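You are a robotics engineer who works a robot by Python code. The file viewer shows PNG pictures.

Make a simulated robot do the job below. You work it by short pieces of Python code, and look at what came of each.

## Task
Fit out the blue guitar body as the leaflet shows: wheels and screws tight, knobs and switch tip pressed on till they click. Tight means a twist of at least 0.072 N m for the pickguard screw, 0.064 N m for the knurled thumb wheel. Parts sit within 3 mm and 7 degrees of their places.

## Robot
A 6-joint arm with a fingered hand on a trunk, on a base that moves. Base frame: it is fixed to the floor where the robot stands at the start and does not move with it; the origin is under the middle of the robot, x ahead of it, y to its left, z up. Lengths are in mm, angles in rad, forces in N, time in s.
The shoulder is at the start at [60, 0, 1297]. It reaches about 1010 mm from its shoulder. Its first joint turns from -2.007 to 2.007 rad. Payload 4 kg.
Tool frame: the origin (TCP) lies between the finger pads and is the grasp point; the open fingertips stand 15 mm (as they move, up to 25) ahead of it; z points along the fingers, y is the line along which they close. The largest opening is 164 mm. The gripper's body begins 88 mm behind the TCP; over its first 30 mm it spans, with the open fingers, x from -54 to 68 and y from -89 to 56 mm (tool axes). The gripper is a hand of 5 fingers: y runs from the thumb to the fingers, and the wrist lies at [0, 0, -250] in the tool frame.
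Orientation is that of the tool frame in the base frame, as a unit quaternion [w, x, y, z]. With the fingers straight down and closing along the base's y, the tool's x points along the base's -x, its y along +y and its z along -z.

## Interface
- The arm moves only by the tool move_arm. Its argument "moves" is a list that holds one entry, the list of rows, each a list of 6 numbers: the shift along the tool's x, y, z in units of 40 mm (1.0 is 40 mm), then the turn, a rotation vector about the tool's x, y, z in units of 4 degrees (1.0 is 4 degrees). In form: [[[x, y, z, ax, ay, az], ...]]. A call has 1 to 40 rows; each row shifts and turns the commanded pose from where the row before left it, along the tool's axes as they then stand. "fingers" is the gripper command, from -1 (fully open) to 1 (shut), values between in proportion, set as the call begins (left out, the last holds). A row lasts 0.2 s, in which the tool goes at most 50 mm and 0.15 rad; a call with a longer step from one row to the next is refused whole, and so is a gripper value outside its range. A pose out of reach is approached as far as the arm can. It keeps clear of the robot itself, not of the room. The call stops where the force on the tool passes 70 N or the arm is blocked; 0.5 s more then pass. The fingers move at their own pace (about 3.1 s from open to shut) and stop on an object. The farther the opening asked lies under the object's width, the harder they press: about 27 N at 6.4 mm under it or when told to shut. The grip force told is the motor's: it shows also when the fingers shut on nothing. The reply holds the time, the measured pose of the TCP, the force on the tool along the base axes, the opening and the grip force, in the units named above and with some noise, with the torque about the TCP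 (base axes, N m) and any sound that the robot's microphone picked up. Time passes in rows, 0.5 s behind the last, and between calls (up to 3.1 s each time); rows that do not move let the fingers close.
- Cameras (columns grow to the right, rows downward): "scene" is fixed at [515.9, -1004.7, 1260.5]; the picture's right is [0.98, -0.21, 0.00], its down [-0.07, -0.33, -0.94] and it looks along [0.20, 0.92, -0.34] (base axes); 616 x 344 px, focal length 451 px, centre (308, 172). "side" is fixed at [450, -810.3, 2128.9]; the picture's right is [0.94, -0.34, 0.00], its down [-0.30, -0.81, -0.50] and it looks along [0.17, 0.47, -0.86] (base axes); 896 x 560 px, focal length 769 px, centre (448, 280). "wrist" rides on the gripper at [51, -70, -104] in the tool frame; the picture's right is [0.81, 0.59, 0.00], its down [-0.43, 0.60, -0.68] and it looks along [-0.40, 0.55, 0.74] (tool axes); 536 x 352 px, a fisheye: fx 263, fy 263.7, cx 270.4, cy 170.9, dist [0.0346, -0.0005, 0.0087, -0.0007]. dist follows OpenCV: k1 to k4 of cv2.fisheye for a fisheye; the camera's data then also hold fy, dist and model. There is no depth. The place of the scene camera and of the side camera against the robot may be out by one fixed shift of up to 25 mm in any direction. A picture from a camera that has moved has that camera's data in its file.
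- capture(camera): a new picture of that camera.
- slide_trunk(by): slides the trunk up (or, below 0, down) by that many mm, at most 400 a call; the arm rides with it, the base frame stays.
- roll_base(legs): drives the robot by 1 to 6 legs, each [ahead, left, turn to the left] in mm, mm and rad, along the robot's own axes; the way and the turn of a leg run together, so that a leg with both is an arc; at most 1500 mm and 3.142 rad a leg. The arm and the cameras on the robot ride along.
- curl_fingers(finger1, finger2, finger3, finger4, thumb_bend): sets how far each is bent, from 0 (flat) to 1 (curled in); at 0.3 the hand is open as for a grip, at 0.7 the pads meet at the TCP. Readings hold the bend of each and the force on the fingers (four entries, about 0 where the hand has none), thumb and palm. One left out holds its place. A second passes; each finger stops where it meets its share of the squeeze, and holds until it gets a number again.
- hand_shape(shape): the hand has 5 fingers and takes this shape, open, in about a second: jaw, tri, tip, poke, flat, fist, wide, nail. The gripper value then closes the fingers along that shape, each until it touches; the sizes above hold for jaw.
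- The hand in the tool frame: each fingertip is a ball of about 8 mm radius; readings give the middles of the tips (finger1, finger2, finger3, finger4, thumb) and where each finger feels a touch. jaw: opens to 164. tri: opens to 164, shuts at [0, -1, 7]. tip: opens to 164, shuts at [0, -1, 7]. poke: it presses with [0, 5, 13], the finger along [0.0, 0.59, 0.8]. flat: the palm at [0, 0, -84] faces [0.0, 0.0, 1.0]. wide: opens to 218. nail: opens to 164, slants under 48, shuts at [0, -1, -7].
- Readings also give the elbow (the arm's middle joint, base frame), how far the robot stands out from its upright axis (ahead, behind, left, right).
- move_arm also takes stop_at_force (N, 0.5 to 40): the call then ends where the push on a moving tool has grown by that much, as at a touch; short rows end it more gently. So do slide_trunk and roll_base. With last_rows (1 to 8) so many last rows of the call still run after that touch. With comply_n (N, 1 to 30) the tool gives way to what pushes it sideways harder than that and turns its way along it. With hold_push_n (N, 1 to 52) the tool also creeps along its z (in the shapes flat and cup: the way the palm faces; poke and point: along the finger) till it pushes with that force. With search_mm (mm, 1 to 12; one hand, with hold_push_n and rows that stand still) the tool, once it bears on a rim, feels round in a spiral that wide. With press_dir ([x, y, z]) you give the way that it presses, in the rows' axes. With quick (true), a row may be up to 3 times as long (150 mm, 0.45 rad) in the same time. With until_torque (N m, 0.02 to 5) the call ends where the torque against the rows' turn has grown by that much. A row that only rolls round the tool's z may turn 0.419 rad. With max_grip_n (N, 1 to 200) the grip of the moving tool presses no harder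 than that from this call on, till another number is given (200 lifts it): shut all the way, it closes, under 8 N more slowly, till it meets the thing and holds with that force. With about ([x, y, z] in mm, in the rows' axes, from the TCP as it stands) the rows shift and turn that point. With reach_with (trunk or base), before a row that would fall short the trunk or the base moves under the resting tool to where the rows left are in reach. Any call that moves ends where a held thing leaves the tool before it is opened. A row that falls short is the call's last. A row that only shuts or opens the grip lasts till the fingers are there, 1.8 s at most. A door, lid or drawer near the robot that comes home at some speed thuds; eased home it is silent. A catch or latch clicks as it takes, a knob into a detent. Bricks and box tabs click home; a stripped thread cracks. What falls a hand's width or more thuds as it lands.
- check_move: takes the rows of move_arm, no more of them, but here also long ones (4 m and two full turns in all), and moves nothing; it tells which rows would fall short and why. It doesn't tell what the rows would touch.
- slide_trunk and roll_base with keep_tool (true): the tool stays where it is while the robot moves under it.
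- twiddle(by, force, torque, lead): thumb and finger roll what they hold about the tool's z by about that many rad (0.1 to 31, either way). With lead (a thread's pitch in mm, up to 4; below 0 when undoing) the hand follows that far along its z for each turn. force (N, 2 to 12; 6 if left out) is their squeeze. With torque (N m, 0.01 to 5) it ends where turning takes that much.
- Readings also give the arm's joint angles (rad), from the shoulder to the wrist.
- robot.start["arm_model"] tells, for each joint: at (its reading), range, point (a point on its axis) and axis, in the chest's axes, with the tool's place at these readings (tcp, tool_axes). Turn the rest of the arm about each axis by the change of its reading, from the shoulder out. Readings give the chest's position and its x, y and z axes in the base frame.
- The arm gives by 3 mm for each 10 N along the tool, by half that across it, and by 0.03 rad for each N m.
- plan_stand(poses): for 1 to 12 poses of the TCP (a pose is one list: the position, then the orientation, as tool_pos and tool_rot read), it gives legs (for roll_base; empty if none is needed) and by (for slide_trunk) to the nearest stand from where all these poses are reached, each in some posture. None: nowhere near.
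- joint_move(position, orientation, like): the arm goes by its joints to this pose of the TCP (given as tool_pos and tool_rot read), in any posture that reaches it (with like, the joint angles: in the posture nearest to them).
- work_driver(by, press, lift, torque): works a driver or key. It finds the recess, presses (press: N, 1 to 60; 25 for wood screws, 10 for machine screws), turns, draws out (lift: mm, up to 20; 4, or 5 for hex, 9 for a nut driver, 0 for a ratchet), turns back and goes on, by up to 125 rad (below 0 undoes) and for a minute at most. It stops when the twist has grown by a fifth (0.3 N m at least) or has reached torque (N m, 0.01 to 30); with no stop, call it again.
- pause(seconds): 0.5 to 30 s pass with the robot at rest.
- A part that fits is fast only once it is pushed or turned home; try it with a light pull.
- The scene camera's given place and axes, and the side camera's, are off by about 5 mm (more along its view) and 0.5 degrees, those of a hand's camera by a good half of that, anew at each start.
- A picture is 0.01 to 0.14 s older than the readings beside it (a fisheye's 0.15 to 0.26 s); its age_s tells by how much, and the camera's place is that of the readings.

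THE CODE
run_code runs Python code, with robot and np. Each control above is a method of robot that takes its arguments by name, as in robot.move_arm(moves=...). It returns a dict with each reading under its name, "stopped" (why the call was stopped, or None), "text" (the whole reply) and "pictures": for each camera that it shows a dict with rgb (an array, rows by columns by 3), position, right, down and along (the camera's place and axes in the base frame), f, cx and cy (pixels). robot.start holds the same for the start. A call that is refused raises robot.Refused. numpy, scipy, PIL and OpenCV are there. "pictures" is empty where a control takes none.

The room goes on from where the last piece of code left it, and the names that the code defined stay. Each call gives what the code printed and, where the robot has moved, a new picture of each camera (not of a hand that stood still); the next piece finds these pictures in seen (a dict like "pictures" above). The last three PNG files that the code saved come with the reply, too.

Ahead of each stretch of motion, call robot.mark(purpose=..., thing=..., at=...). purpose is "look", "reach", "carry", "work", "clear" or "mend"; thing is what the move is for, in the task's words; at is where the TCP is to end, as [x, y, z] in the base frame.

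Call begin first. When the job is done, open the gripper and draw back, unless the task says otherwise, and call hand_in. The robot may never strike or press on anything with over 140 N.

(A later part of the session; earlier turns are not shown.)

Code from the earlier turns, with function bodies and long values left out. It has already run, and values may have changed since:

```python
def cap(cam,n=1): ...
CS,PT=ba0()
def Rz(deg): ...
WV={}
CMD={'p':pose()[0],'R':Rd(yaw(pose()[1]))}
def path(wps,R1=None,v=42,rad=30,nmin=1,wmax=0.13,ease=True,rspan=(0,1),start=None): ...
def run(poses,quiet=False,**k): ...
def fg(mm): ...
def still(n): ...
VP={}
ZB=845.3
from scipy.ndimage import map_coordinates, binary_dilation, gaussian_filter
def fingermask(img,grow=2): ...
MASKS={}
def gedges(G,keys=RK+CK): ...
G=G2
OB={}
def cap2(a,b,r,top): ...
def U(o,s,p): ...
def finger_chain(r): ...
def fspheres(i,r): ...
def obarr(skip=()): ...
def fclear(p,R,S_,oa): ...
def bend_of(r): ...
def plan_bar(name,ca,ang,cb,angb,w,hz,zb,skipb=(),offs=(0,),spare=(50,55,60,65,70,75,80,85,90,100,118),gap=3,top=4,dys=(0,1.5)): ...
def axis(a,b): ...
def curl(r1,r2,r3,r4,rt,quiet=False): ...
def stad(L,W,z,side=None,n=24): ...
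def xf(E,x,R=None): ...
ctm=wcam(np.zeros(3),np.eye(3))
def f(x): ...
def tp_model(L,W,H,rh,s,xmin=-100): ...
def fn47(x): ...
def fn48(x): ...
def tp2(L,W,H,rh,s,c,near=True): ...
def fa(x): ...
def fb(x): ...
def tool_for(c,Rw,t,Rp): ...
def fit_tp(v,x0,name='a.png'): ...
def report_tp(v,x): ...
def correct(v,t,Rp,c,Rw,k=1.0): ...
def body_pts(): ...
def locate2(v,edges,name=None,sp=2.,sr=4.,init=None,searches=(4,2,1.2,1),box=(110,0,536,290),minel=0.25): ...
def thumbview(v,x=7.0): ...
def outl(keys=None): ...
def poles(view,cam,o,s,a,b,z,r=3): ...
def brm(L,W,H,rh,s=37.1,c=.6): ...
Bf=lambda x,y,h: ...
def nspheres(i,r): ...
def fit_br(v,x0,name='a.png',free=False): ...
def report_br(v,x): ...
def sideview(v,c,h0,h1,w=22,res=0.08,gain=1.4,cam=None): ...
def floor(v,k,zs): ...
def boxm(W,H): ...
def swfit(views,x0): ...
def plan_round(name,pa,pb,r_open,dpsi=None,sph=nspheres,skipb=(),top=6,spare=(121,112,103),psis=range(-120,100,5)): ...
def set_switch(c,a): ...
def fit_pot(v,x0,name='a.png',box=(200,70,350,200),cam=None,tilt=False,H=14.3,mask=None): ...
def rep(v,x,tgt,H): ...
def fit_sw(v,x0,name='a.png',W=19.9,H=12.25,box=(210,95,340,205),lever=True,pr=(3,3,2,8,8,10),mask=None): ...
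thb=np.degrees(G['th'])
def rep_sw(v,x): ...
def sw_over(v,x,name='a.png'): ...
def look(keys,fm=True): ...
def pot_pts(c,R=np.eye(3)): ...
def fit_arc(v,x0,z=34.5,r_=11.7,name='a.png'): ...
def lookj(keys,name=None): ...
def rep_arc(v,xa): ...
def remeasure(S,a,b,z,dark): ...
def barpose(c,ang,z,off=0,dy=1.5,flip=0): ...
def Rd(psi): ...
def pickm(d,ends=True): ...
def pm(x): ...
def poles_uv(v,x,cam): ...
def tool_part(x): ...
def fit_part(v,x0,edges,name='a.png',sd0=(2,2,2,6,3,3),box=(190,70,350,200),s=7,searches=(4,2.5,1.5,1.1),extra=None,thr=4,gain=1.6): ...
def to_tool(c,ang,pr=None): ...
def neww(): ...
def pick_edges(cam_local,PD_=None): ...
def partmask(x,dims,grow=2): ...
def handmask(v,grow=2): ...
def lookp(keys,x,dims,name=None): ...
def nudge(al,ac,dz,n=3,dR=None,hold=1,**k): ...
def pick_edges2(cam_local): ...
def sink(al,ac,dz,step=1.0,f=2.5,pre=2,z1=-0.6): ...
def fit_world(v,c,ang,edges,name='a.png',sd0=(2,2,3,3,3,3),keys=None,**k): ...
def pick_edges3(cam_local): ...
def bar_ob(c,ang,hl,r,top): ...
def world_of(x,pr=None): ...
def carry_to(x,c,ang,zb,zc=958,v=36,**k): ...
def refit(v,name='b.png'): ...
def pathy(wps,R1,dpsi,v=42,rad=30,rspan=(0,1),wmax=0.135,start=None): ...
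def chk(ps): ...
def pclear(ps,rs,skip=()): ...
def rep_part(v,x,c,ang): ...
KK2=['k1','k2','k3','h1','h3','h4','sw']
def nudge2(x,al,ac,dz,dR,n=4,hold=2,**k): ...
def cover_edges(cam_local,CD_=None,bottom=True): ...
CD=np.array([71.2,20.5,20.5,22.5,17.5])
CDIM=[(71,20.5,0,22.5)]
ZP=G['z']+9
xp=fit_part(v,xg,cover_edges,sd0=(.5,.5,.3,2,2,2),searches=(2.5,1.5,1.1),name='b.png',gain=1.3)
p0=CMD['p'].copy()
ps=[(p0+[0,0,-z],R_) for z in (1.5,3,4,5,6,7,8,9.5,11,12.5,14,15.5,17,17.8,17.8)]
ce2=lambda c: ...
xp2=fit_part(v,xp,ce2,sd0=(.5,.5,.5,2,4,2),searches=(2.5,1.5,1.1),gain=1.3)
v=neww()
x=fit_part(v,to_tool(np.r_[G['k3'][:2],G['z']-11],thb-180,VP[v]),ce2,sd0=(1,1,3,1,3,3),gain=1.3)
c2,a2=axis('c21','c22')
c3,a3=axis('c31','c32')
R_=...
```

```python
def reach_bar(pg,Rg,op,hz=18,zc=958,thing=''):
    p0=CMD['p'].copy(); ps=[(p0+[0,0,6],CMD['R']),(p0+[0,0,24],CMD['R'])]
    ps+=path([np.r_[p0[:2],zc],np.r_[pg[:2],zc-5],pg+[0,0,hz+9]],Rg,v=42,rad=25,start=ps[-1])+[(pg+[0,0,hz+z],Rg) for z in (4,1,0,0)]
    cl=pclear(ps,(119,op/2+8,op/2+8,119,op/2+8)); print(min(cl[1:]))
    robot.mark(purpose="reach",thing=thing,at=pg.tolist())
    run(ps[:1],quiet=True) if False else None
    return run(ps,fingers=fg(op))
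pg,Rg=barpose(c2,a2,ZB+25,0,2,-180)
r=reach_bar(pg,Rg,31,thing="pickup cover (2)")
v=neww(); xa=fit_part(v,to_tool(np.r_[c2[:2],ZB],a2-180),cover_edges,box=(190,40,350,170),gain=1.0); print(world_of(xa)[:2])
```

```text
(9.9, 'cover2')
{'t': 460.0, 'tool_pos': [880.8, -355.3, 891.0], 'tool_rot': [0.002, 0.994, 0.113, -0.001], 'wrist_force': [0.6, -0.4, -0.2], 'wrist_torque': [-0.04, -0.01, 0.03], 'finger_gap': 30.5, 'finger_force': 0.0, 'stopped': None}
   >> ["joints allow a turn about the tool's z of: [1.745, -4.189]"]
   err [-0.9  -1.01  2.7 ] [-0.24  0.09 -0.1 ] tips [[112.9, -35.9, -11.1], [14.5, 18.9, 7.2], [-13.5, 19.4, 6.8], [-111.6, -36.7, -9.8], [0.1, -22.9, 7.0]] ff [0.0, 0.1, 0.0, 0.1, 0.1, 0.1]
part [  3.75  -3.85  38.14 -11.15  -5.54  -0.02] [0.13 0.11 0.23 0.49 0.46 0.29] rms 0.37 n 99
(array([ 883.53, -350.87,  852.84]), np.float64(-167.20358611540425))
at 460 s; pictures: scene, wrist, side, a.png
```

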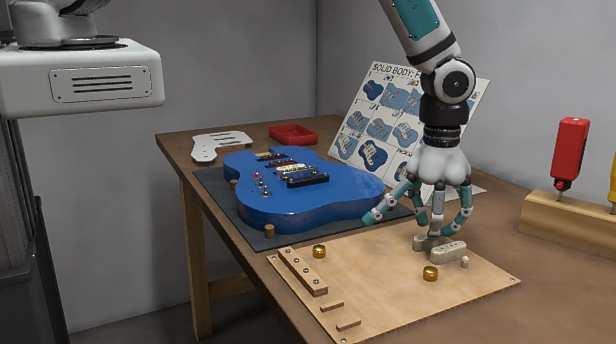

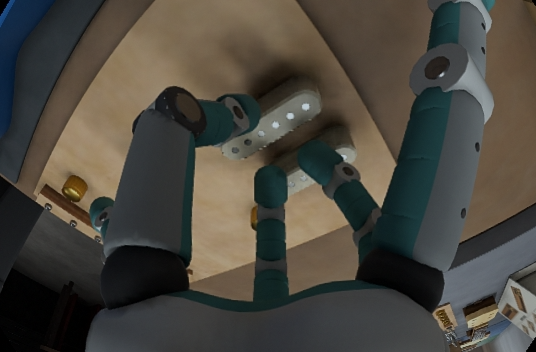

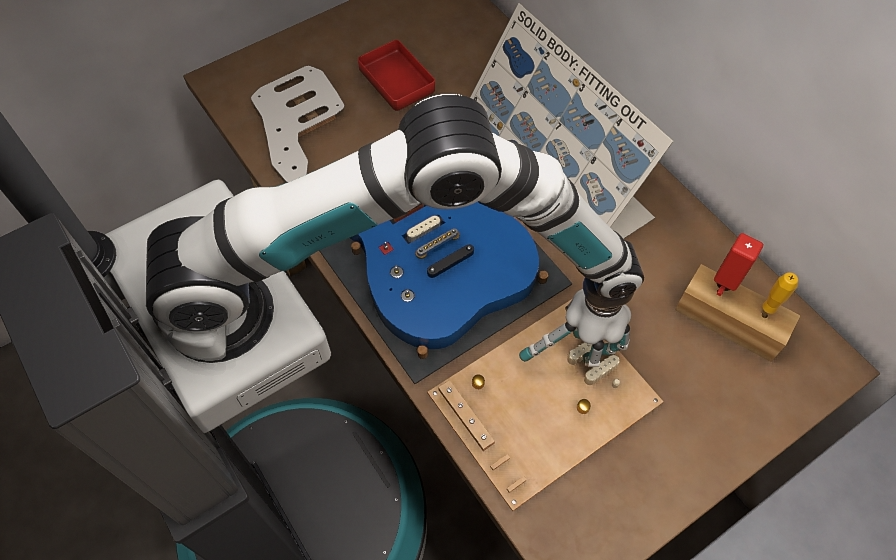

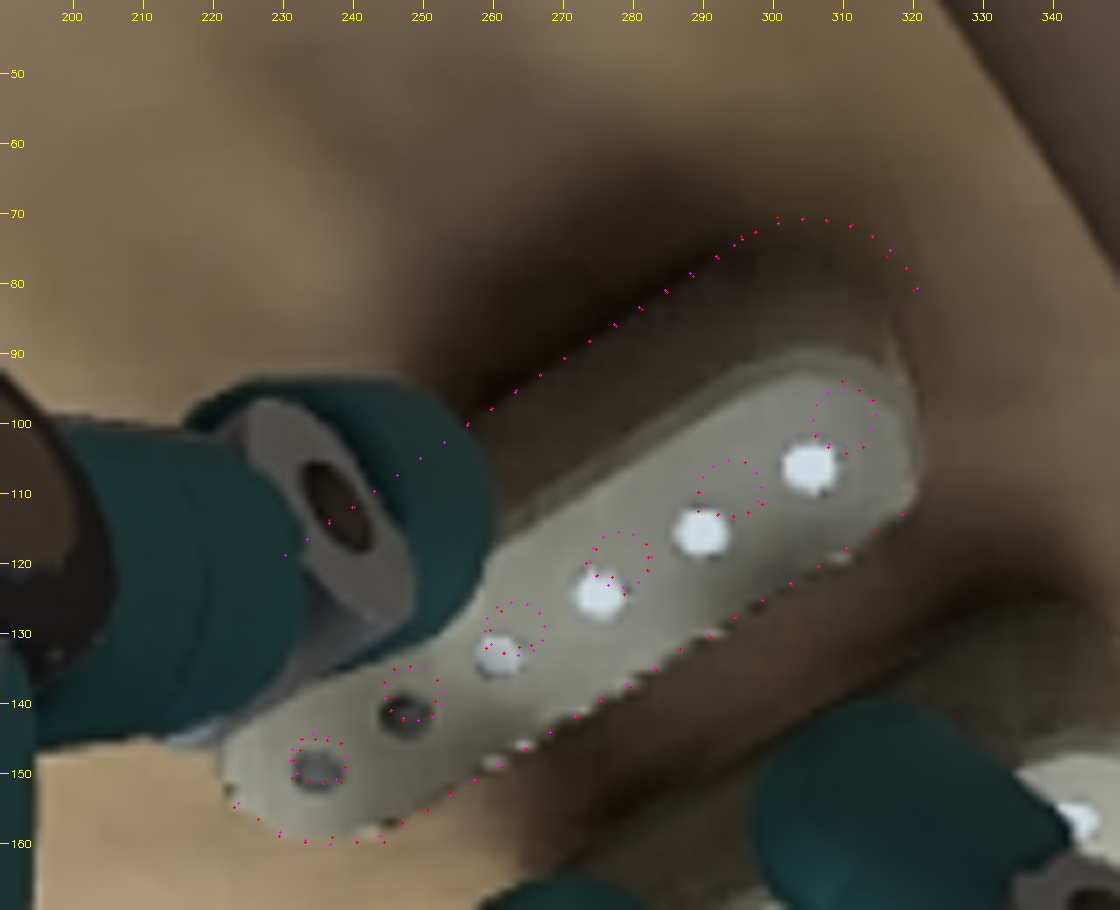

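```python
from scipy.ndimage import map_coordinates
def disc_init(v,x0,hp,rx=5,ry=5,ryaw=4):
    g=gaussian_filter(WV[v]['f32'],(0.6,0.6,0)); a=np.linspace(0,2*np.pi,10,endpoint=False)
    C=np.array([[t,0,hp] for t in np.linspace(-26,26,6)]); ring=lambda r_:C[:,None,:]+np.c_[r_*np.cos(a),r_*np.sin(a),0*a][None]
    A=np.concatenate([ring(1.5),ring(3.3)],1).reshape(-1,3); best=(-1,None)
    for dw in np.arange(-ryaw,ryaw+.1,1.0):
        t,Rp=tool_part(np.array(x0)+[0,0,0,0,0,dw]); B=A@Rp.T+t
        dxy=np.array([[dx,dy,0] for dx in np.arange(-rx,rx+.1,.4) for dy in np.arange(-ry,ry+.1,.4)])
        uv=ctm.proj((B[None]+dxy[:,None]).reshape(-1,3))-.5
        I=np.stack([map_coordinates(g[...,c_],[uv[:,1],uv[:,0]],order=1) for c_ in range(3)],-1).reshape(len(dxy),6,20,3)
        d_=I[:,:,:10]-I[:,:,10:]; sc=(np.sqrt(np.linalg.norm(d_.mean(2),axis=-1))-.5*np.sqrt(np.linalg.norm(d_.std(2),axis=-1))).sum(1); j=sc.argmax()
        if sc[j]>best[0]: best=(sc[j],np.array(x0)+np.r_[dxy[j],0,0,dw])
    return best[1]
def fit_cover(v,x0,name='a.png',box=(190,40,350,190),sd0=(1,1,1,.7,.7,2),edges=None,**k):
    xi=disc_init(v,x0,CD[3]); print('init',xi)
    return fit_part(v,xi,edges or cover_edges,sd0=sd0,searches=(1.8,1.3,1.0),box=box,gain=1.2,name=name,**k)
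xa=fit_cover(v,to_tool(np.r_[c2[:2],ZB+.5],a2-180)); print(world_of(xa)[:2])
```

```text
init [-0.59 -1.15 45.19  0.37  0.24 -0.18]
part [-0.42 -1.86 44.21  0.95  0.45 -1.11] [0.15 0.11 0.24 0.39 0.42 0.27] rms 0.34 n 121
(array([ 879.9 , -353.77,  846.78]), np.float64(-166.39082624497414))
at 460 s; pictures: a.png
```

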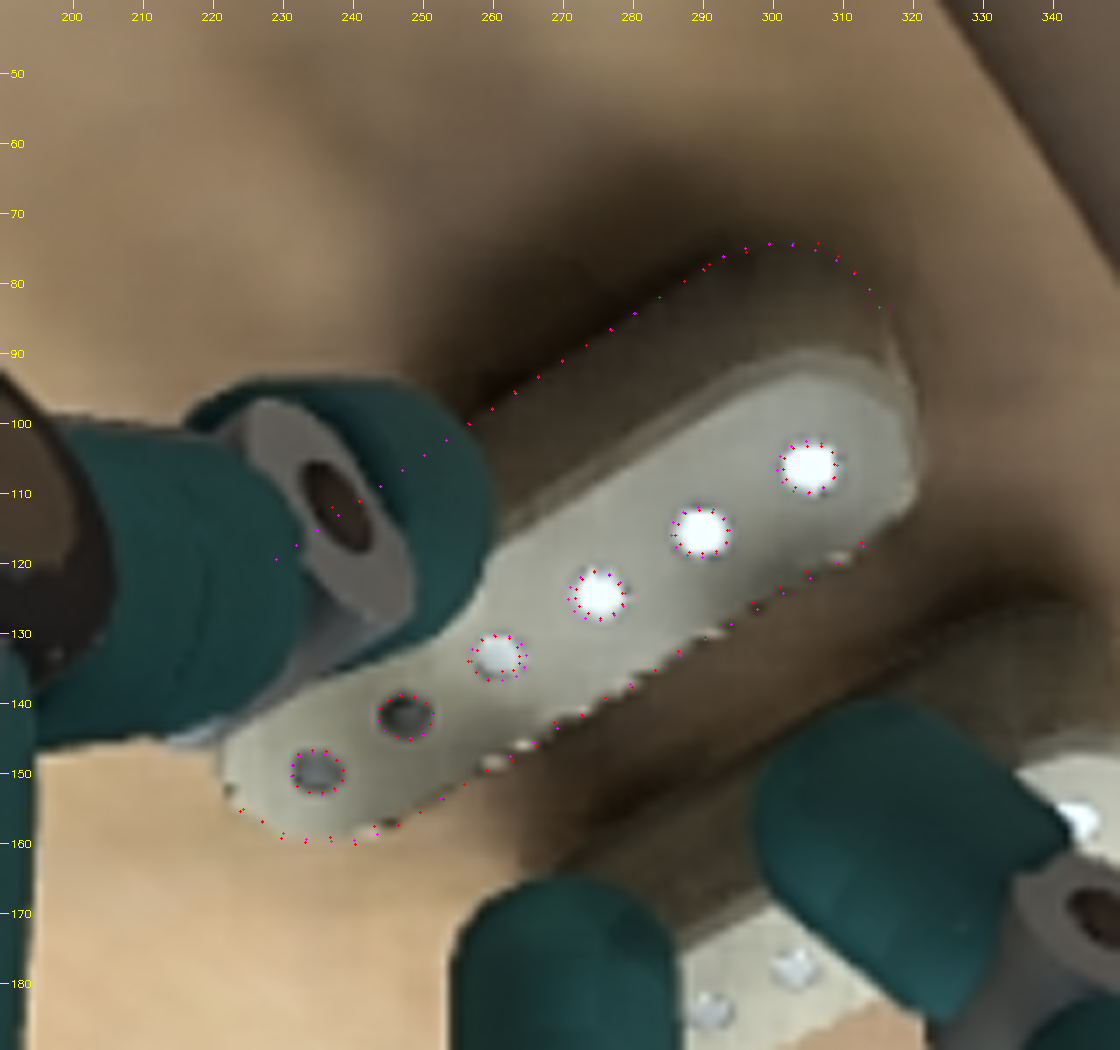

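```python
pg=CMD['p']+[0,0.3,-18.5]; ps=path([pg],CMD['R'],v=4.5)
r=run(ps+[ps[-1]],stop_at_force=3)
v=neww(); xa=fit_cover(v,xa+[0,0,-19.5,0,0,0])
```

```text
{'t': 461.8, 'tool_pos': [879.1, -355.6, 872.1], 'tool_rot': [0.002, 0.994, 0.113, -0.001], 'wrist_force': [-0.2, -0.5, -0.2], 'wrist_torque': [0.0, -0.02, 0.01], 'finger_gap': 30.5, 'finger_force': 0.0, 'stopped': None}
   >> ["joints allow a turn about the tool's z of: [1.745, -4.189]"]
   err [-2.6  -1.61  2.3 ] [-0.24  0.09 -0.1 ] tips [[112.9, -35.9, -11.1], [14.5, 18.9, 7.2], [-13.5, 19.4, 6.8], [-111.6, -36.7, -9.8], [0.1, -22.9, 7.0]] ff [0.0, 0.1, 0.0, 0.0, 0.0, 0.0]
init [ 1.38 -0.86 24.71  0.95  0.45 -0.11]
part [ 0.86 -0.88 24.87  1.26  0.6  -0.79] [0.13 0.11 0.18 0.39 0.35 0.27] rms 0.33 n 113
at 462 s; pictures: scene, wrist, side, a.png
```

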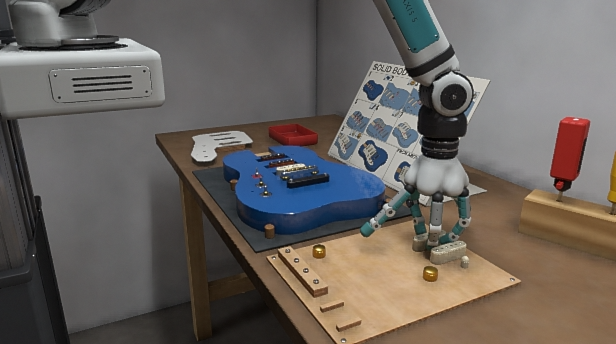

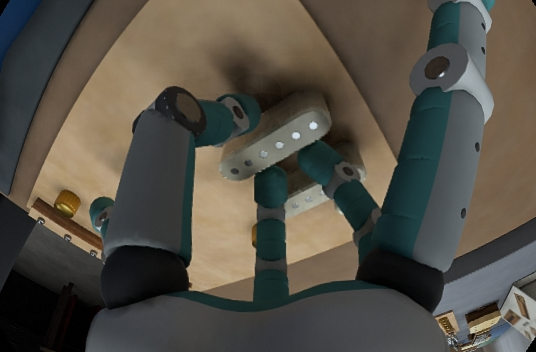

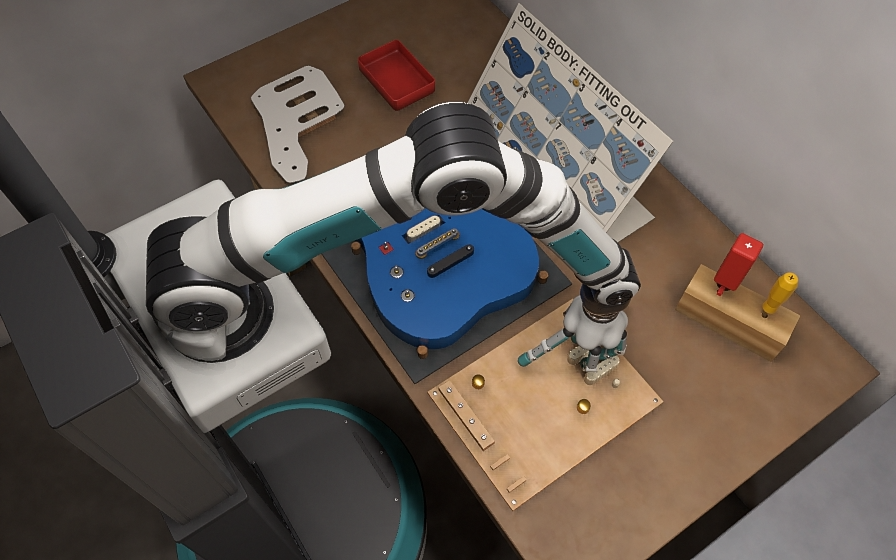

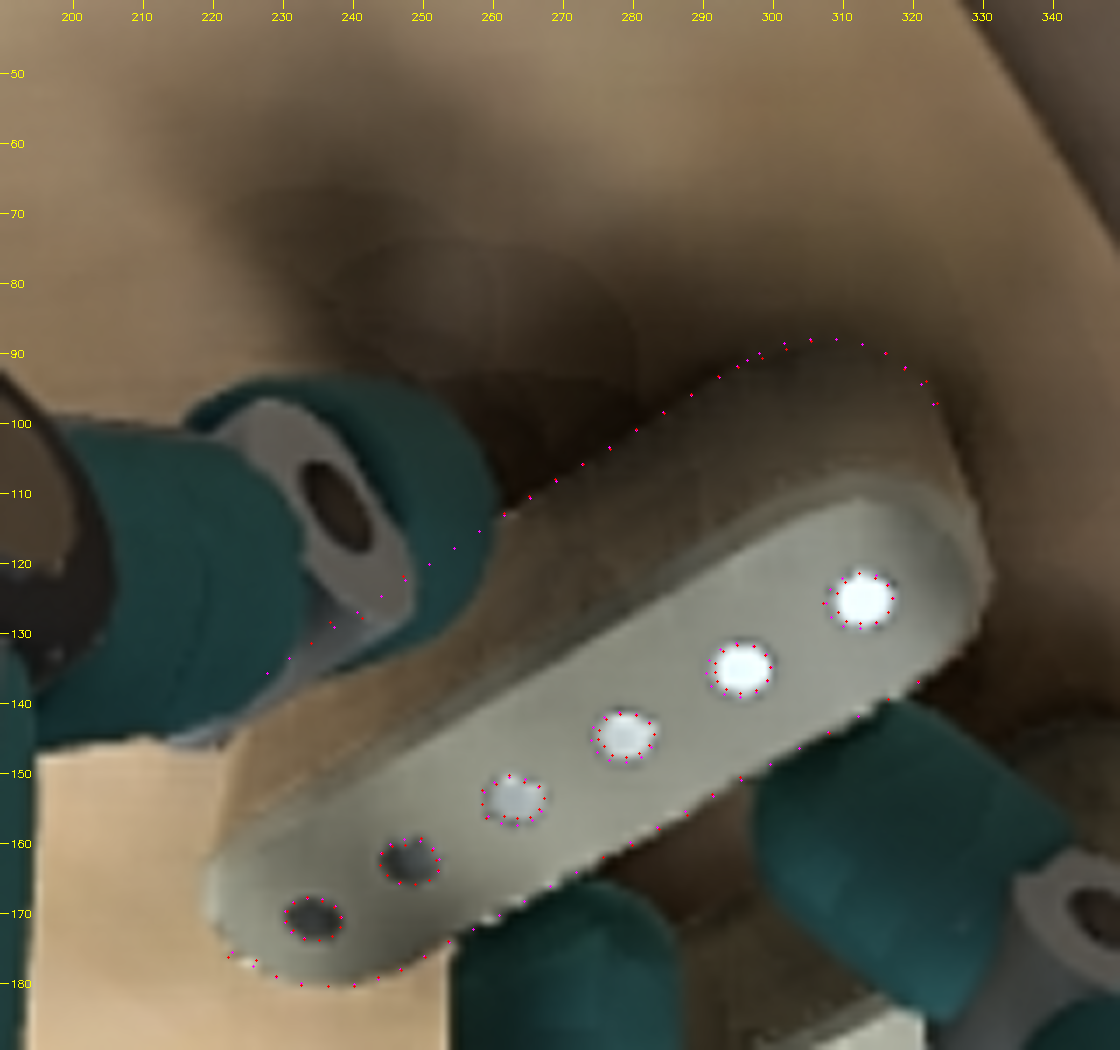

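```python
r=run(still(6),fingers=1,max_grip_n=6)
r=curl(0,None,None,0,None)
v=neww(); xg=fit_cover(v,xa+[0,0,-1,0,0,0],sd0=(1,1,1,2,2,2))
ok=r['finger forces'][4]>4 and np.abs(xg[3:]).max()<7
if ok:
    robot.mark(purpose="carry",thing="pickup cover (2)",at=[*G['k2'][:2],908])
    r=carry_to(xg,G['k2'],thb-180,ZP+5,zc=960,v=38)
    v=lookp(KK2,xg,CDIM); xp=fit_part(v,xg,cover_edges,sd0=(.5,.5,.3,2,2,2),searches=(2.5,1.5,1.1),name='b.png',gain=1.3); rep_part(v,xp,G['k2'],thb)
```

```text
{'t': 464.1, 'tool_pos': [879.1, -355.7, 872.1], 'tool_rot': [0.002, 0.994, 0.113, -0.001], 'wrist_force': [-0.4, -0.1, -0.8], 'wrist_torque': [-0.01, -0.03, 0.03], 'finger_gap': 19.1, 'finger_force': 6.4, 'stopped': None}
   >> ['mean force: [0.04, 0.09, -0.13]', 'touch: [-, [10.2, 8.6, 6.1], [-9.6, 8.6, 6.7], -, [0.9, -11.7, 6.0]]', "joints allow a turn about the tool's z of: [1.745, -4.189]"]
   err [-2.6  -1.71  2.3 ] [-0.24  0.09 -0.1 ] tips [[93.7, -30.0, 3.7], [10.3, 13.8, 6.3], [-10.2, 13.5, 7.3], [-92.2, -29.6, 4.3], [0.1, -17.7, 7.0]] ff [0.0, 3.1, 3.6, 0.1, 6.6, 0.0]
{'t': 465.1, 'tool_pos': [879.0, -355.6, 872.1], 'tool_rot': [0.002, 0.994, 0.113, -0.001], 'wrist_force': [0.0, -0.5, 0.0], 'wrist_torque': [0.01, 0.01, 0.02], 'finger_gap': 84.3, 'finger_force': 6.0, 'stopped': None}
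   >> ['mean force: [0.04, -0.2, 0.17]', 'touch: [-, [9.6, 7.8, 5.8], [-9.5, 7.7, 7.2], -, [-0.3, -11.8, 6.5]]']
   r [103.6   17.22  16.92 102.36  17.7 ] z [1.5 6.3 7.3 1.4 7. ] ff [0.0, 3.1, 3.1, 0.0, 6.1, 0.0] [0.18, 0.65, 0.65, 0.2, 0.65]
init [ 1.06 -2.28 23.87  1.26  0.6   2.21]
part [ 1.1  -1.72 24.4   1.26  2.06  1.51] [0.13 0.11 0.19 0.45 0.39 0.3 ] rms 0.33 n 108
{'t': 470.3, 'tool_pos': [672.3, 19.7, 927.7], 'tool_rot': [0.011, 0.991, 0.13, -0.009], 'wrist_force': [-0.5, 0.6, 0.5], 'wrist_torque': [0.0, 0.05, 0.01], 'finger_gap': 89.7, 'finger_force': 6.1, 'stopped': None}
   >> ['touch: [-, [9.8, 7.9, 6.1], [-10.2, 7.8, 7.6], -, [0.1, -12.5, 6.2]]', "joints allow a turn about the tool's z of: [0.873, -4.887]"]
   err [-1.57 -1.15 -0.84] [-0.39 -0.1  -0.34] tips [[102.6, -33.3, -2.5], [10.3, 13.8, 6.3], [-10.2, 13.5, 7.3], [-110.4, -36.3, -10.6], [0.1, -17.7, 7.0]] ff [0.0, 3.1, 3.0, 0.0, 5.9, 0.1]
locate w133 [ 0.14  0.41  0.27 -4.01 -0.14  0.62] [0.06 0.05 0.09 0.85 1.05 0.56] rms 0.33 n 175
part [ 1.54 -1.93 24.06  2.44  1.57  2.1 ] [0.1  0.09 0.15 0.44 0.34 0.27] rms 0.33 n 106
offset along/across/up [-1.14 -0.4  13.74] roll/pitch/yaw [ 0.04  0.33 -0.65] | lag [-1.81 -0.72 -0.84]
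at 470 s; pictures: scene, wrist, side, a.png, b.png
```

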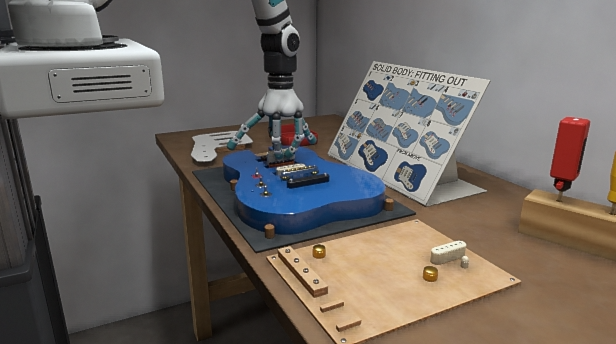

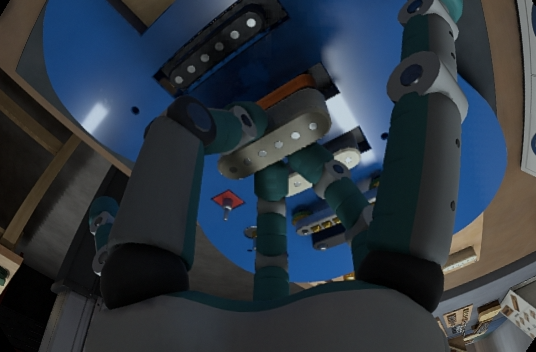

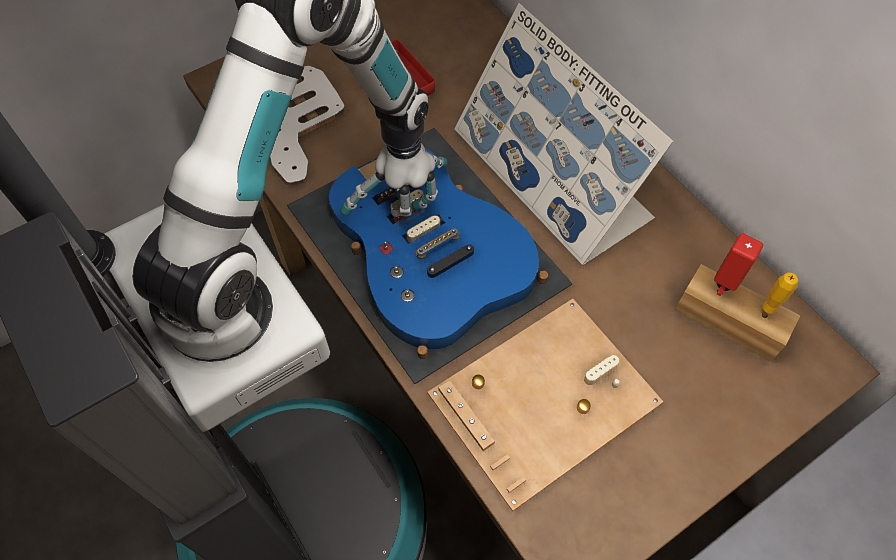

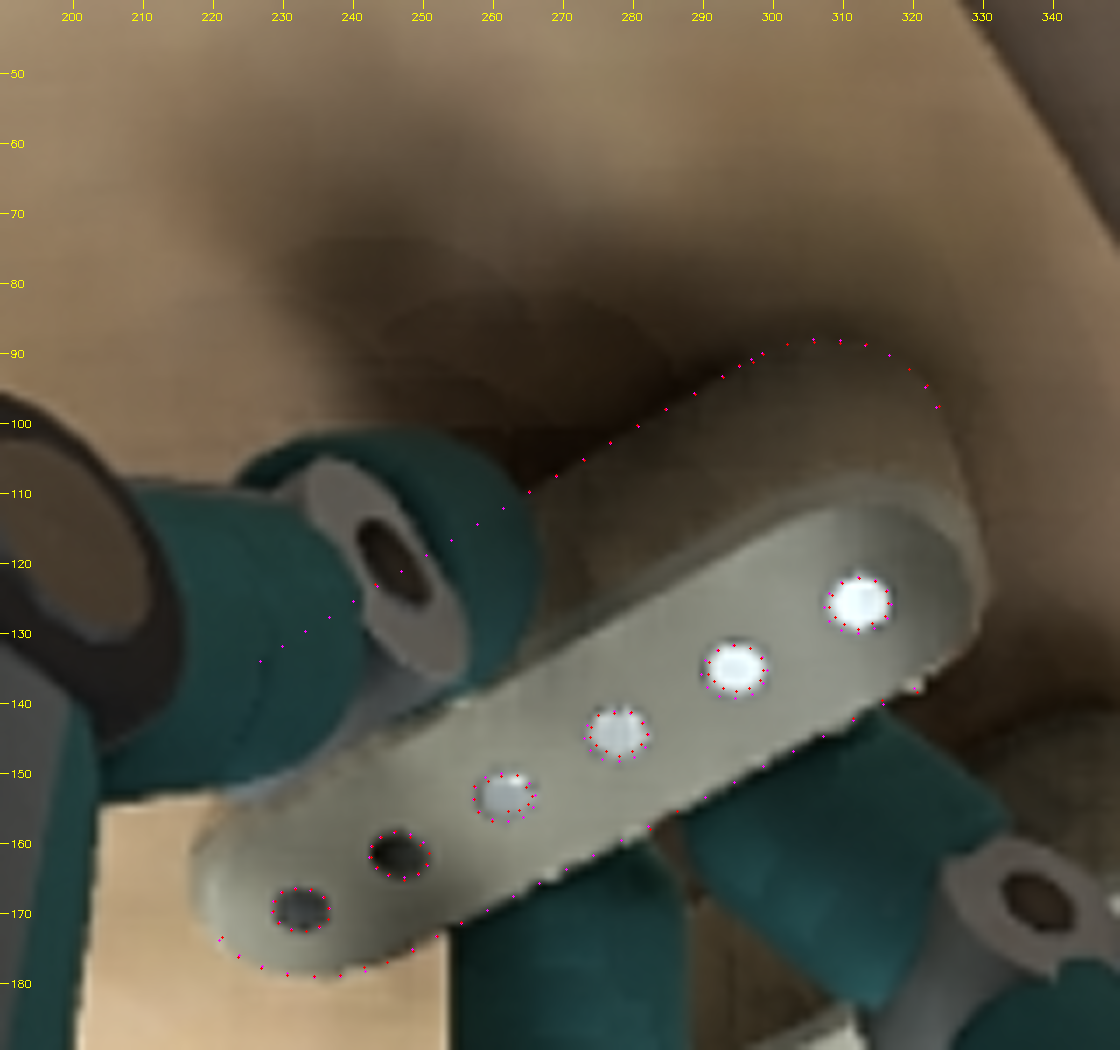

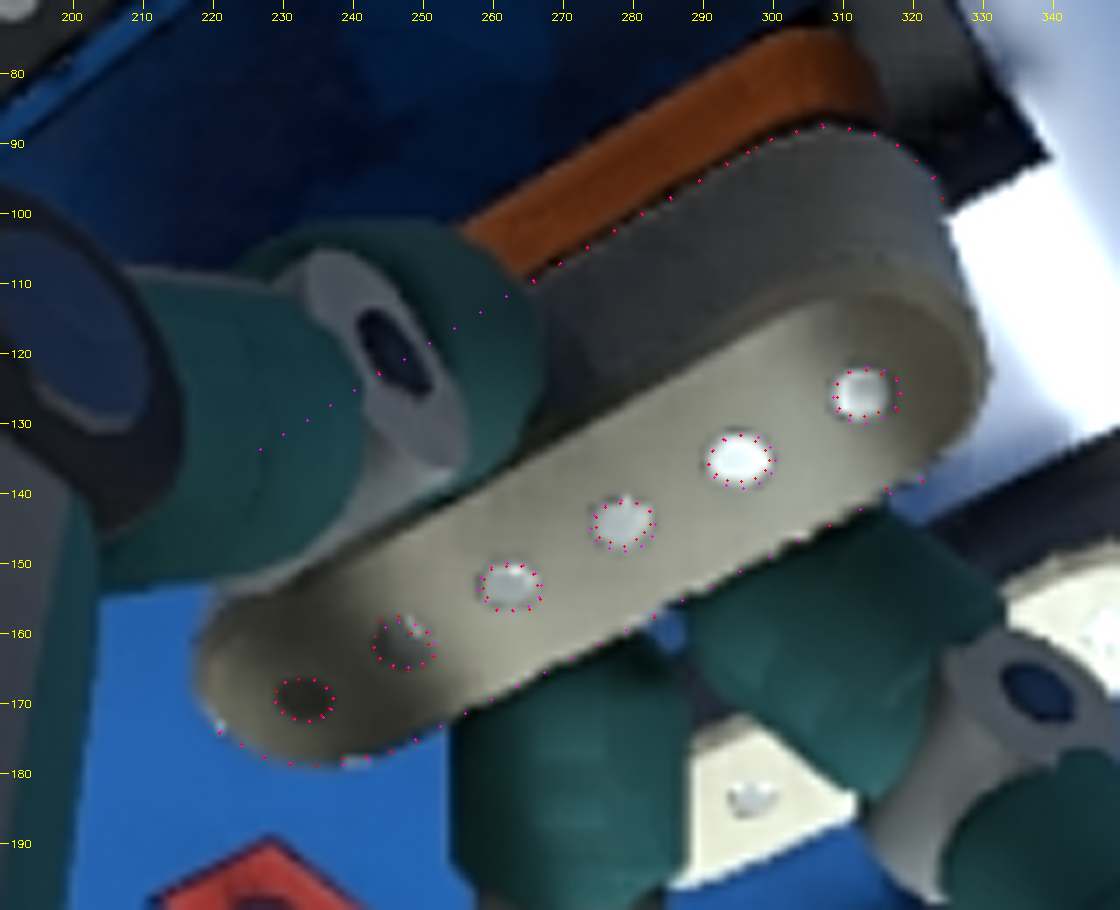

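```python
def lower_cover(al,ac,depth,yaw_=0):
    p0=CMD['p'].copy(); R_=Rz(yaw_)@CMD['R']; d_=Rz(thb)@[al,ac,0]
    zs=[1.5,3,4,5,6,7]+list(np.linspace(8.5,depth,7))+[depth]
    return run([(p0+d_*min(1,(k+1)/2)+[0,0,-z],R_) for k,z in enumerate(zs)],stop_at_force=3)
r=lower_cover(0.2,0.2,20,0.5)
v=lookp(KK2,xp,CDIM); xp2=fit_part(v,xp,ce2,sd0=(.5,.5,.5,2,4,2),searches=(2.5,1.5,1.1),gain=1.3); o,w=rep_part(v,xp2,G['k2'],thb)
```

```text
{'t': 473.3, 'tool_pos': [673.1, 21.5, 908.2], 'tool_rot': [0.013, 0.991, 0.134, -0.01], 'wrist_force': [0.0, -0.1, 0.0], 'wrist_torque': [0.0, 0.02, -0.02], 'finger_gap': 89.7, 'finger_force': 6.4, 'stopped': None}
   >> ['touch: [-, [10.1, 7.8, 6.1], [-9.9, 7.5, 7.0], -, [0.1, -12.3, 6.9]]', "joints allow a turn about the tool's z of: [1.047, -4.887]"]
   err [-0.92  0.41 -0.34] [-0.63 -0.02 -0.38] tips [[102.6, -33.3, -2.5], [10.3, 13.8, 6.3], [-10.2, 13.5, 7.3], [-110.4, -36.3, -10.6], [0.1, -17.7, 7.0]] ff [0.0, 3.0, 3.0, 0.0, 5.9, 0.0]
locate w134 [ 0.4  -1.02 -0.44 -4.69 -1.64  0.59] [0.04 0.03 0.09 0.79 1.08 0.52] rms 0.32 n 148
part [ 1.09 -2.17 24.36  3.37 -0.64  2.44] [0.23 0.26 0.3  0.89 0.59 0.45] rms 0.36 n 85
offset along/across/up [-0.53 -0.19 -6.79] roll/pitch/yaw [ 0.29  1.66 -0.41] | lag [-0.79  0.62 -0.34]
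at 473 s; pictures: scene, wrist, side, a.png
```

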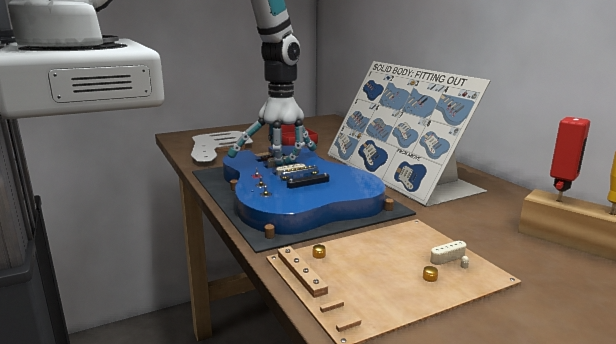

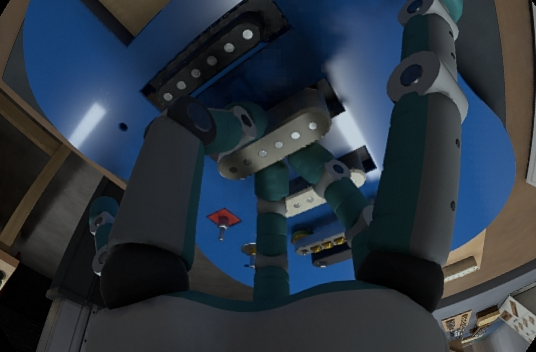

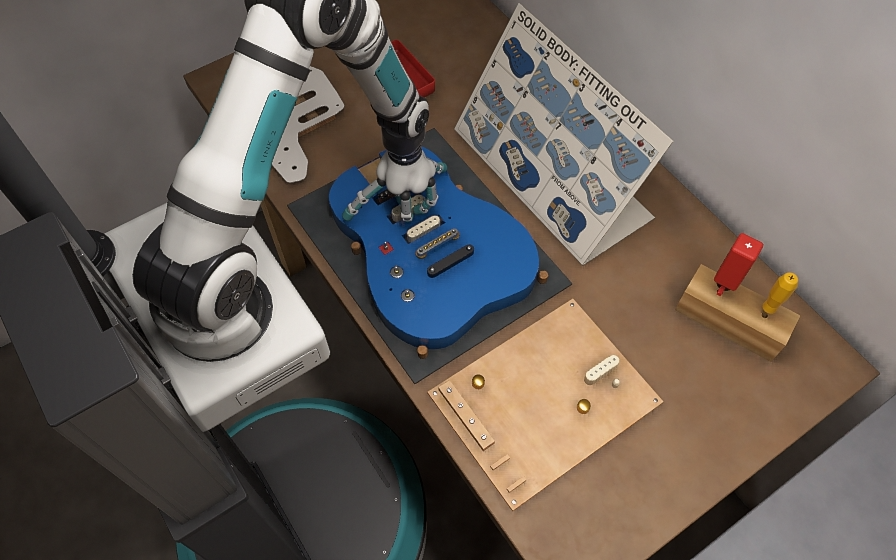

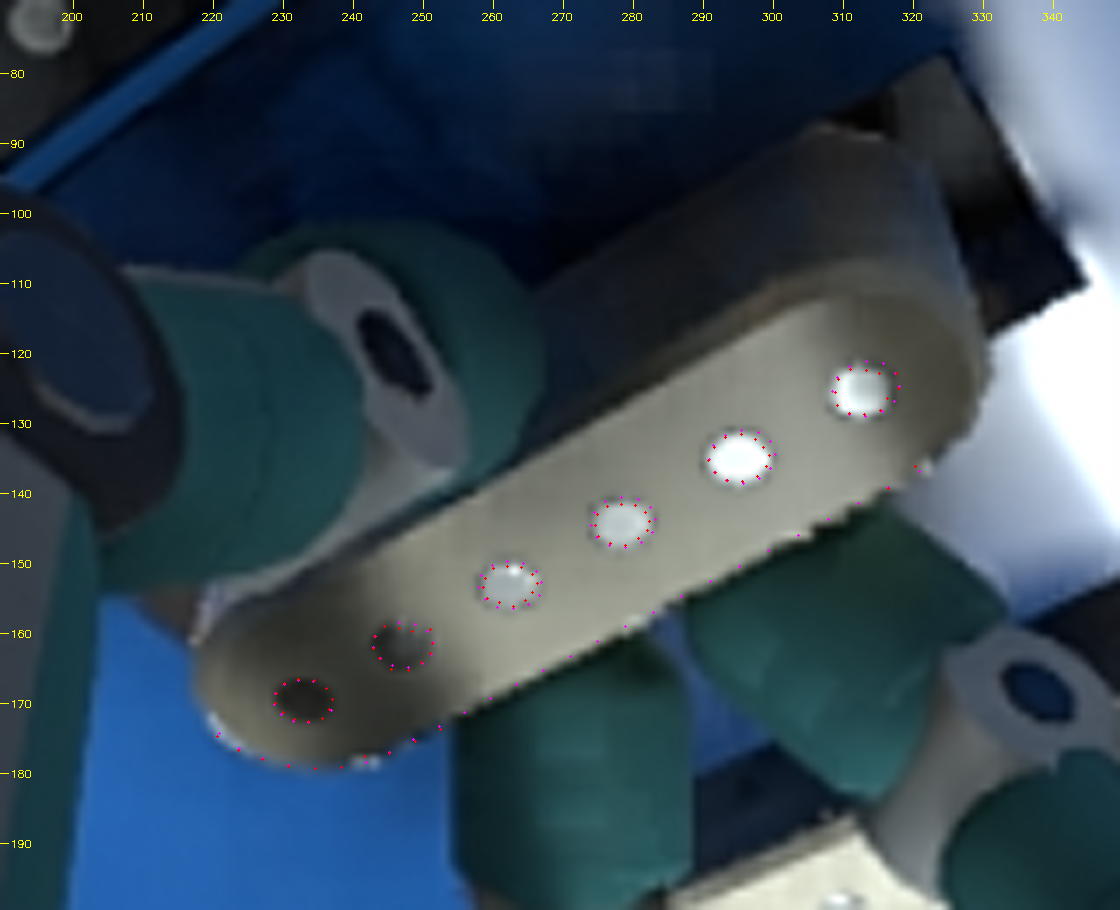

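```python
robot.mark(purpose="clear",thing="pickup cover (2)",at=(CMD['p']+[0,0,40]).tolist())
r=run(still(3),fingers=fg(28))
v=neww(); MASKS[v]=fingermask(WV[v]['f32'])|handmask(v)|partmask(xp+[0,0,6,0,0,0],CDIM,4); locate2(v,gedges(G,KK2))
x=fit_part(v,to_tool(np.r_[G['k2'][:2],G['z']-11],thb-180,VP[v]),ce2,sd0=(1,1,3,1,3,3),gain=1.3); rep_part(v,x,G['k2'],thb)
OB.pop('cover2'); OB['pk2']=bar_ob(G['k2'],thb,25.5,10.3,901.5)
S=cap('side',12); a_,b_=remeasure(S,PT['c31'],PT['c32'],868.15,True); print(a_-PT['c31'],b_-PT['c32'])
OB['tip']=[cap2([904.6,-428.7],[904.6,-428.7],6,861),cap2([904.6,-428.7],[904.6,-428.7],4.5,863.3)]
for off in (0,2,4,6):
    p_,R_=barpose(c3,a3,ZB+24.5,off,1.5,-180); print(off,[[fclear(p_,R_,fspheres(i,r_),obarr(('cover3',))) for i in (1,2)] for r_ in (19,24,27)])
```

```text
{'t': 475.2, 'tool_pos': [673.2, 21.7, 908.2], 'tool_rot': [0.013, 0.991, 0.134, -0.01], 'wrist_force': [0.3, 0.0, -0.5], 'wrist_torque': [0.0, 0.0, -0.01], 'finger_gap': 26.5, 'finger_force': 0.1, 'stopped': None}
   >> ['mean force: [-0.02, -0.22, 0.17]', "joints allow a turn about the tool's z of: [1.047, -4.887]"]
   err [-0.82  0.61 -0.34] [-0.63 -0.02 -0.38] tips [[108.8, -35.5, -6.5], [13.2, 17.9, 7.0], [-12.3, 18.6, 7.0], [-113.0, -37.2, -10.9], [-0.4, -21.6, 8.1]] ff [0.0, 0.0, 0.0, 0.0, 0.0, 0.0]
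locate w135 [ 0.42 -0.66  0.36  1.21 -0.53  1.45] [0.05 0.04 0.08 0.75 0.98 0.53] rms 0.34 n 153
part [ 0.56 -1.02 30.43  2.17 -1.01  3.12] [0.36 0.37 0.5  0.62 0.79 0.56] rms 0.34 n 100
offset along/across/up [ -0.9   -0.83 -12.01] roll/pitch/yaw [-0.06  1.85 -0.75] | lag [-0.64  0.79 -0.34]
[-0.33 -0.61 -0.02] [-0.1  -0.53 -0.  ]
0 [[(3.3, 'tip'), (7.9, 'tip')], [(2.0, 'tip'), (7.7, 'tip')], [(1.6, 'tip'), (8.0, 'tip')]]
2 [[(4.3, 'tip'), (6.5, 'tip')], [(3.3, 'tip'), (6.1, 'tip')], [(3.1, 'tip'), (6.3, 'tip')]]
4 [[(5.4, 'tip'), (5.3, 'tip')], [(4.8, 'tip'), (4.5, 'tip')], [(4.8, 'tip'), (4.5, 'tip')]]
6 [[(6.7, 'tip'), (4.1, 'tip')], [(6.3, 'tip'), (3.1, 'tip')], [(6.5, 'tip'), (2.9, 'tip')]]
at 475 s; pictures: scene, wrist, side, a.png
```

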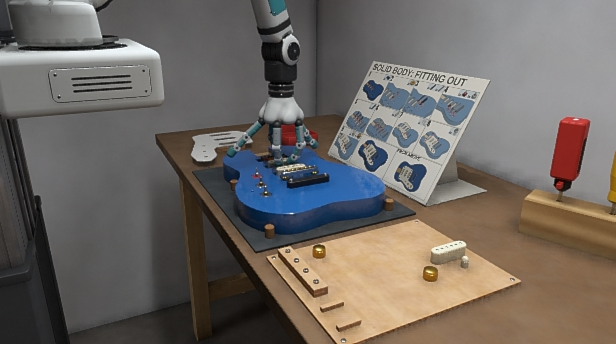

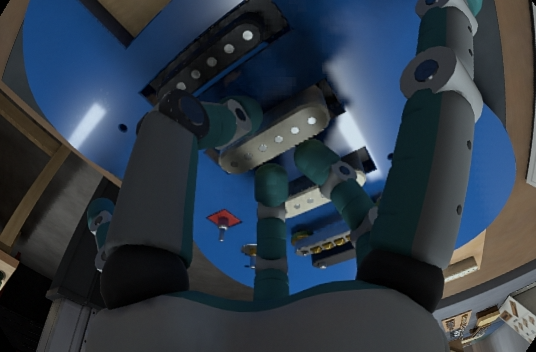

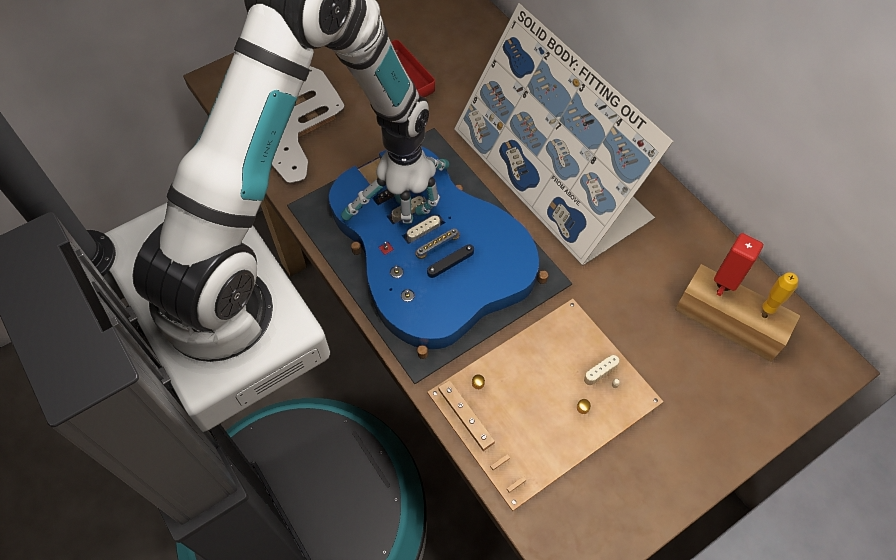

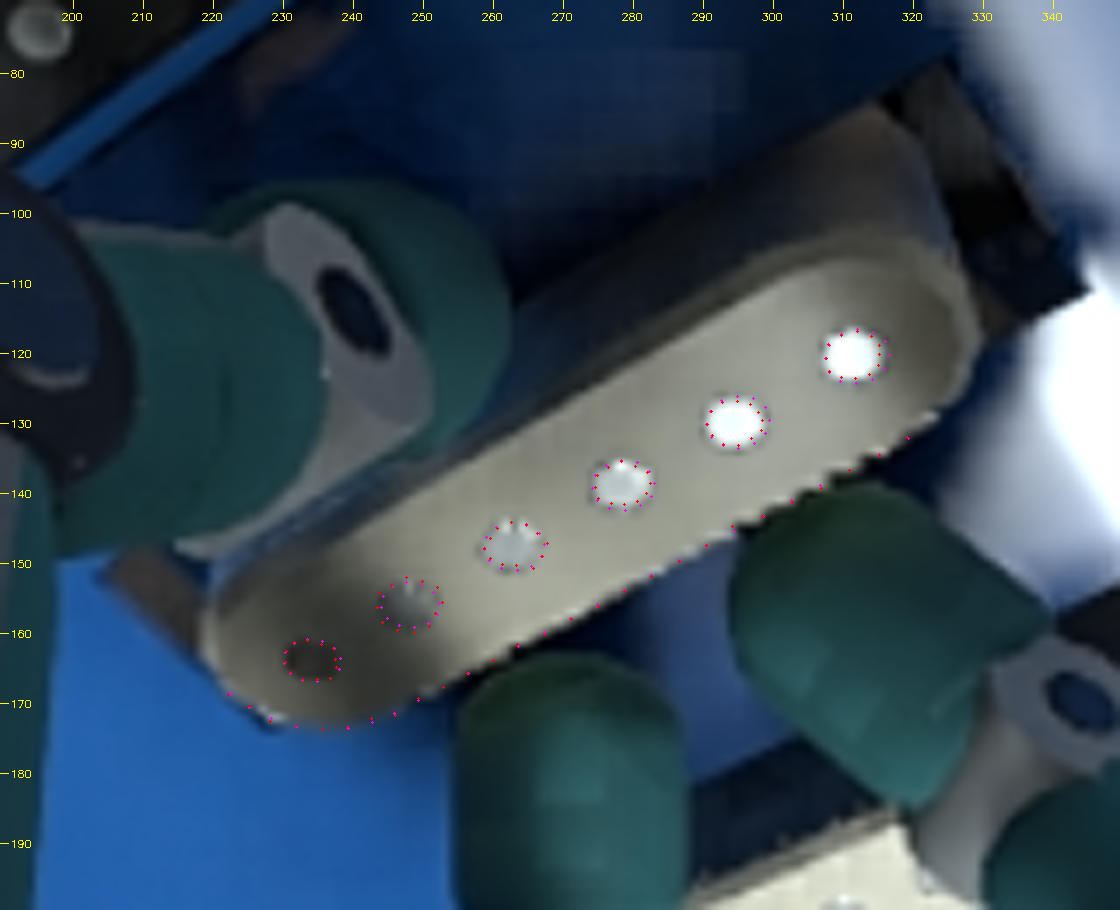

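```python
pg,Rg=barpose(c3+[-.5,-.5,0],a3,ZB+24,4.5,1.0,-180)
r=reach_bar(pg,Rg,34,thing="pickup cover (3)")
v=neww(); xa=fit_cover(v,to_tool(np.r_[c3[:2]-1,ZB+1],a3-180)); print(world_of(xa)[:2])
```

```text
(9.6, 'cover3')
{'t': 480.4, 'tool_pos': [895.1, -400.9, 890.1], 'tool_rot': [0.005, 0.992, 0.125, 0.001], 'wrist_force': [0.0, -0.5, -0.2], 'wrist_torque': [-0.02, 0.0, -0.01], 'finger_gap': 32.3, 'finger_force': 0.1, 'stopped': None}
   >> ["joints allow a turn about the tool's z of: [1.92, -4.014]"]
   err [-1.69 -2.8   2.8 ] [-0.55 -0.19 -0.04] tips [[111.1, -36.9, -10.2], [15.1, 19.5, 6.9], [-14.9, 20.1, 7.9], [-113.0, -37.2, -10.9], [0.2, -24.4, 6.5]] ff [0.0, 0.0, 0.1, 0.1, 0.0, 0.0]
init [-2.21 -3.58 43.77  1.02 -0.07 -0.07]
part [-2.39 -3.45 43.53  0.94  0.04  0.  ] [0.12 0.1  0.2  0.38 0.34 0.25] rms 0.30 n 122
(array([ 892.07, -398.57,  846.53]), np.float64(-165.63802797540228))
at 480 s; pictures: scene, wrist, side, a.png
```

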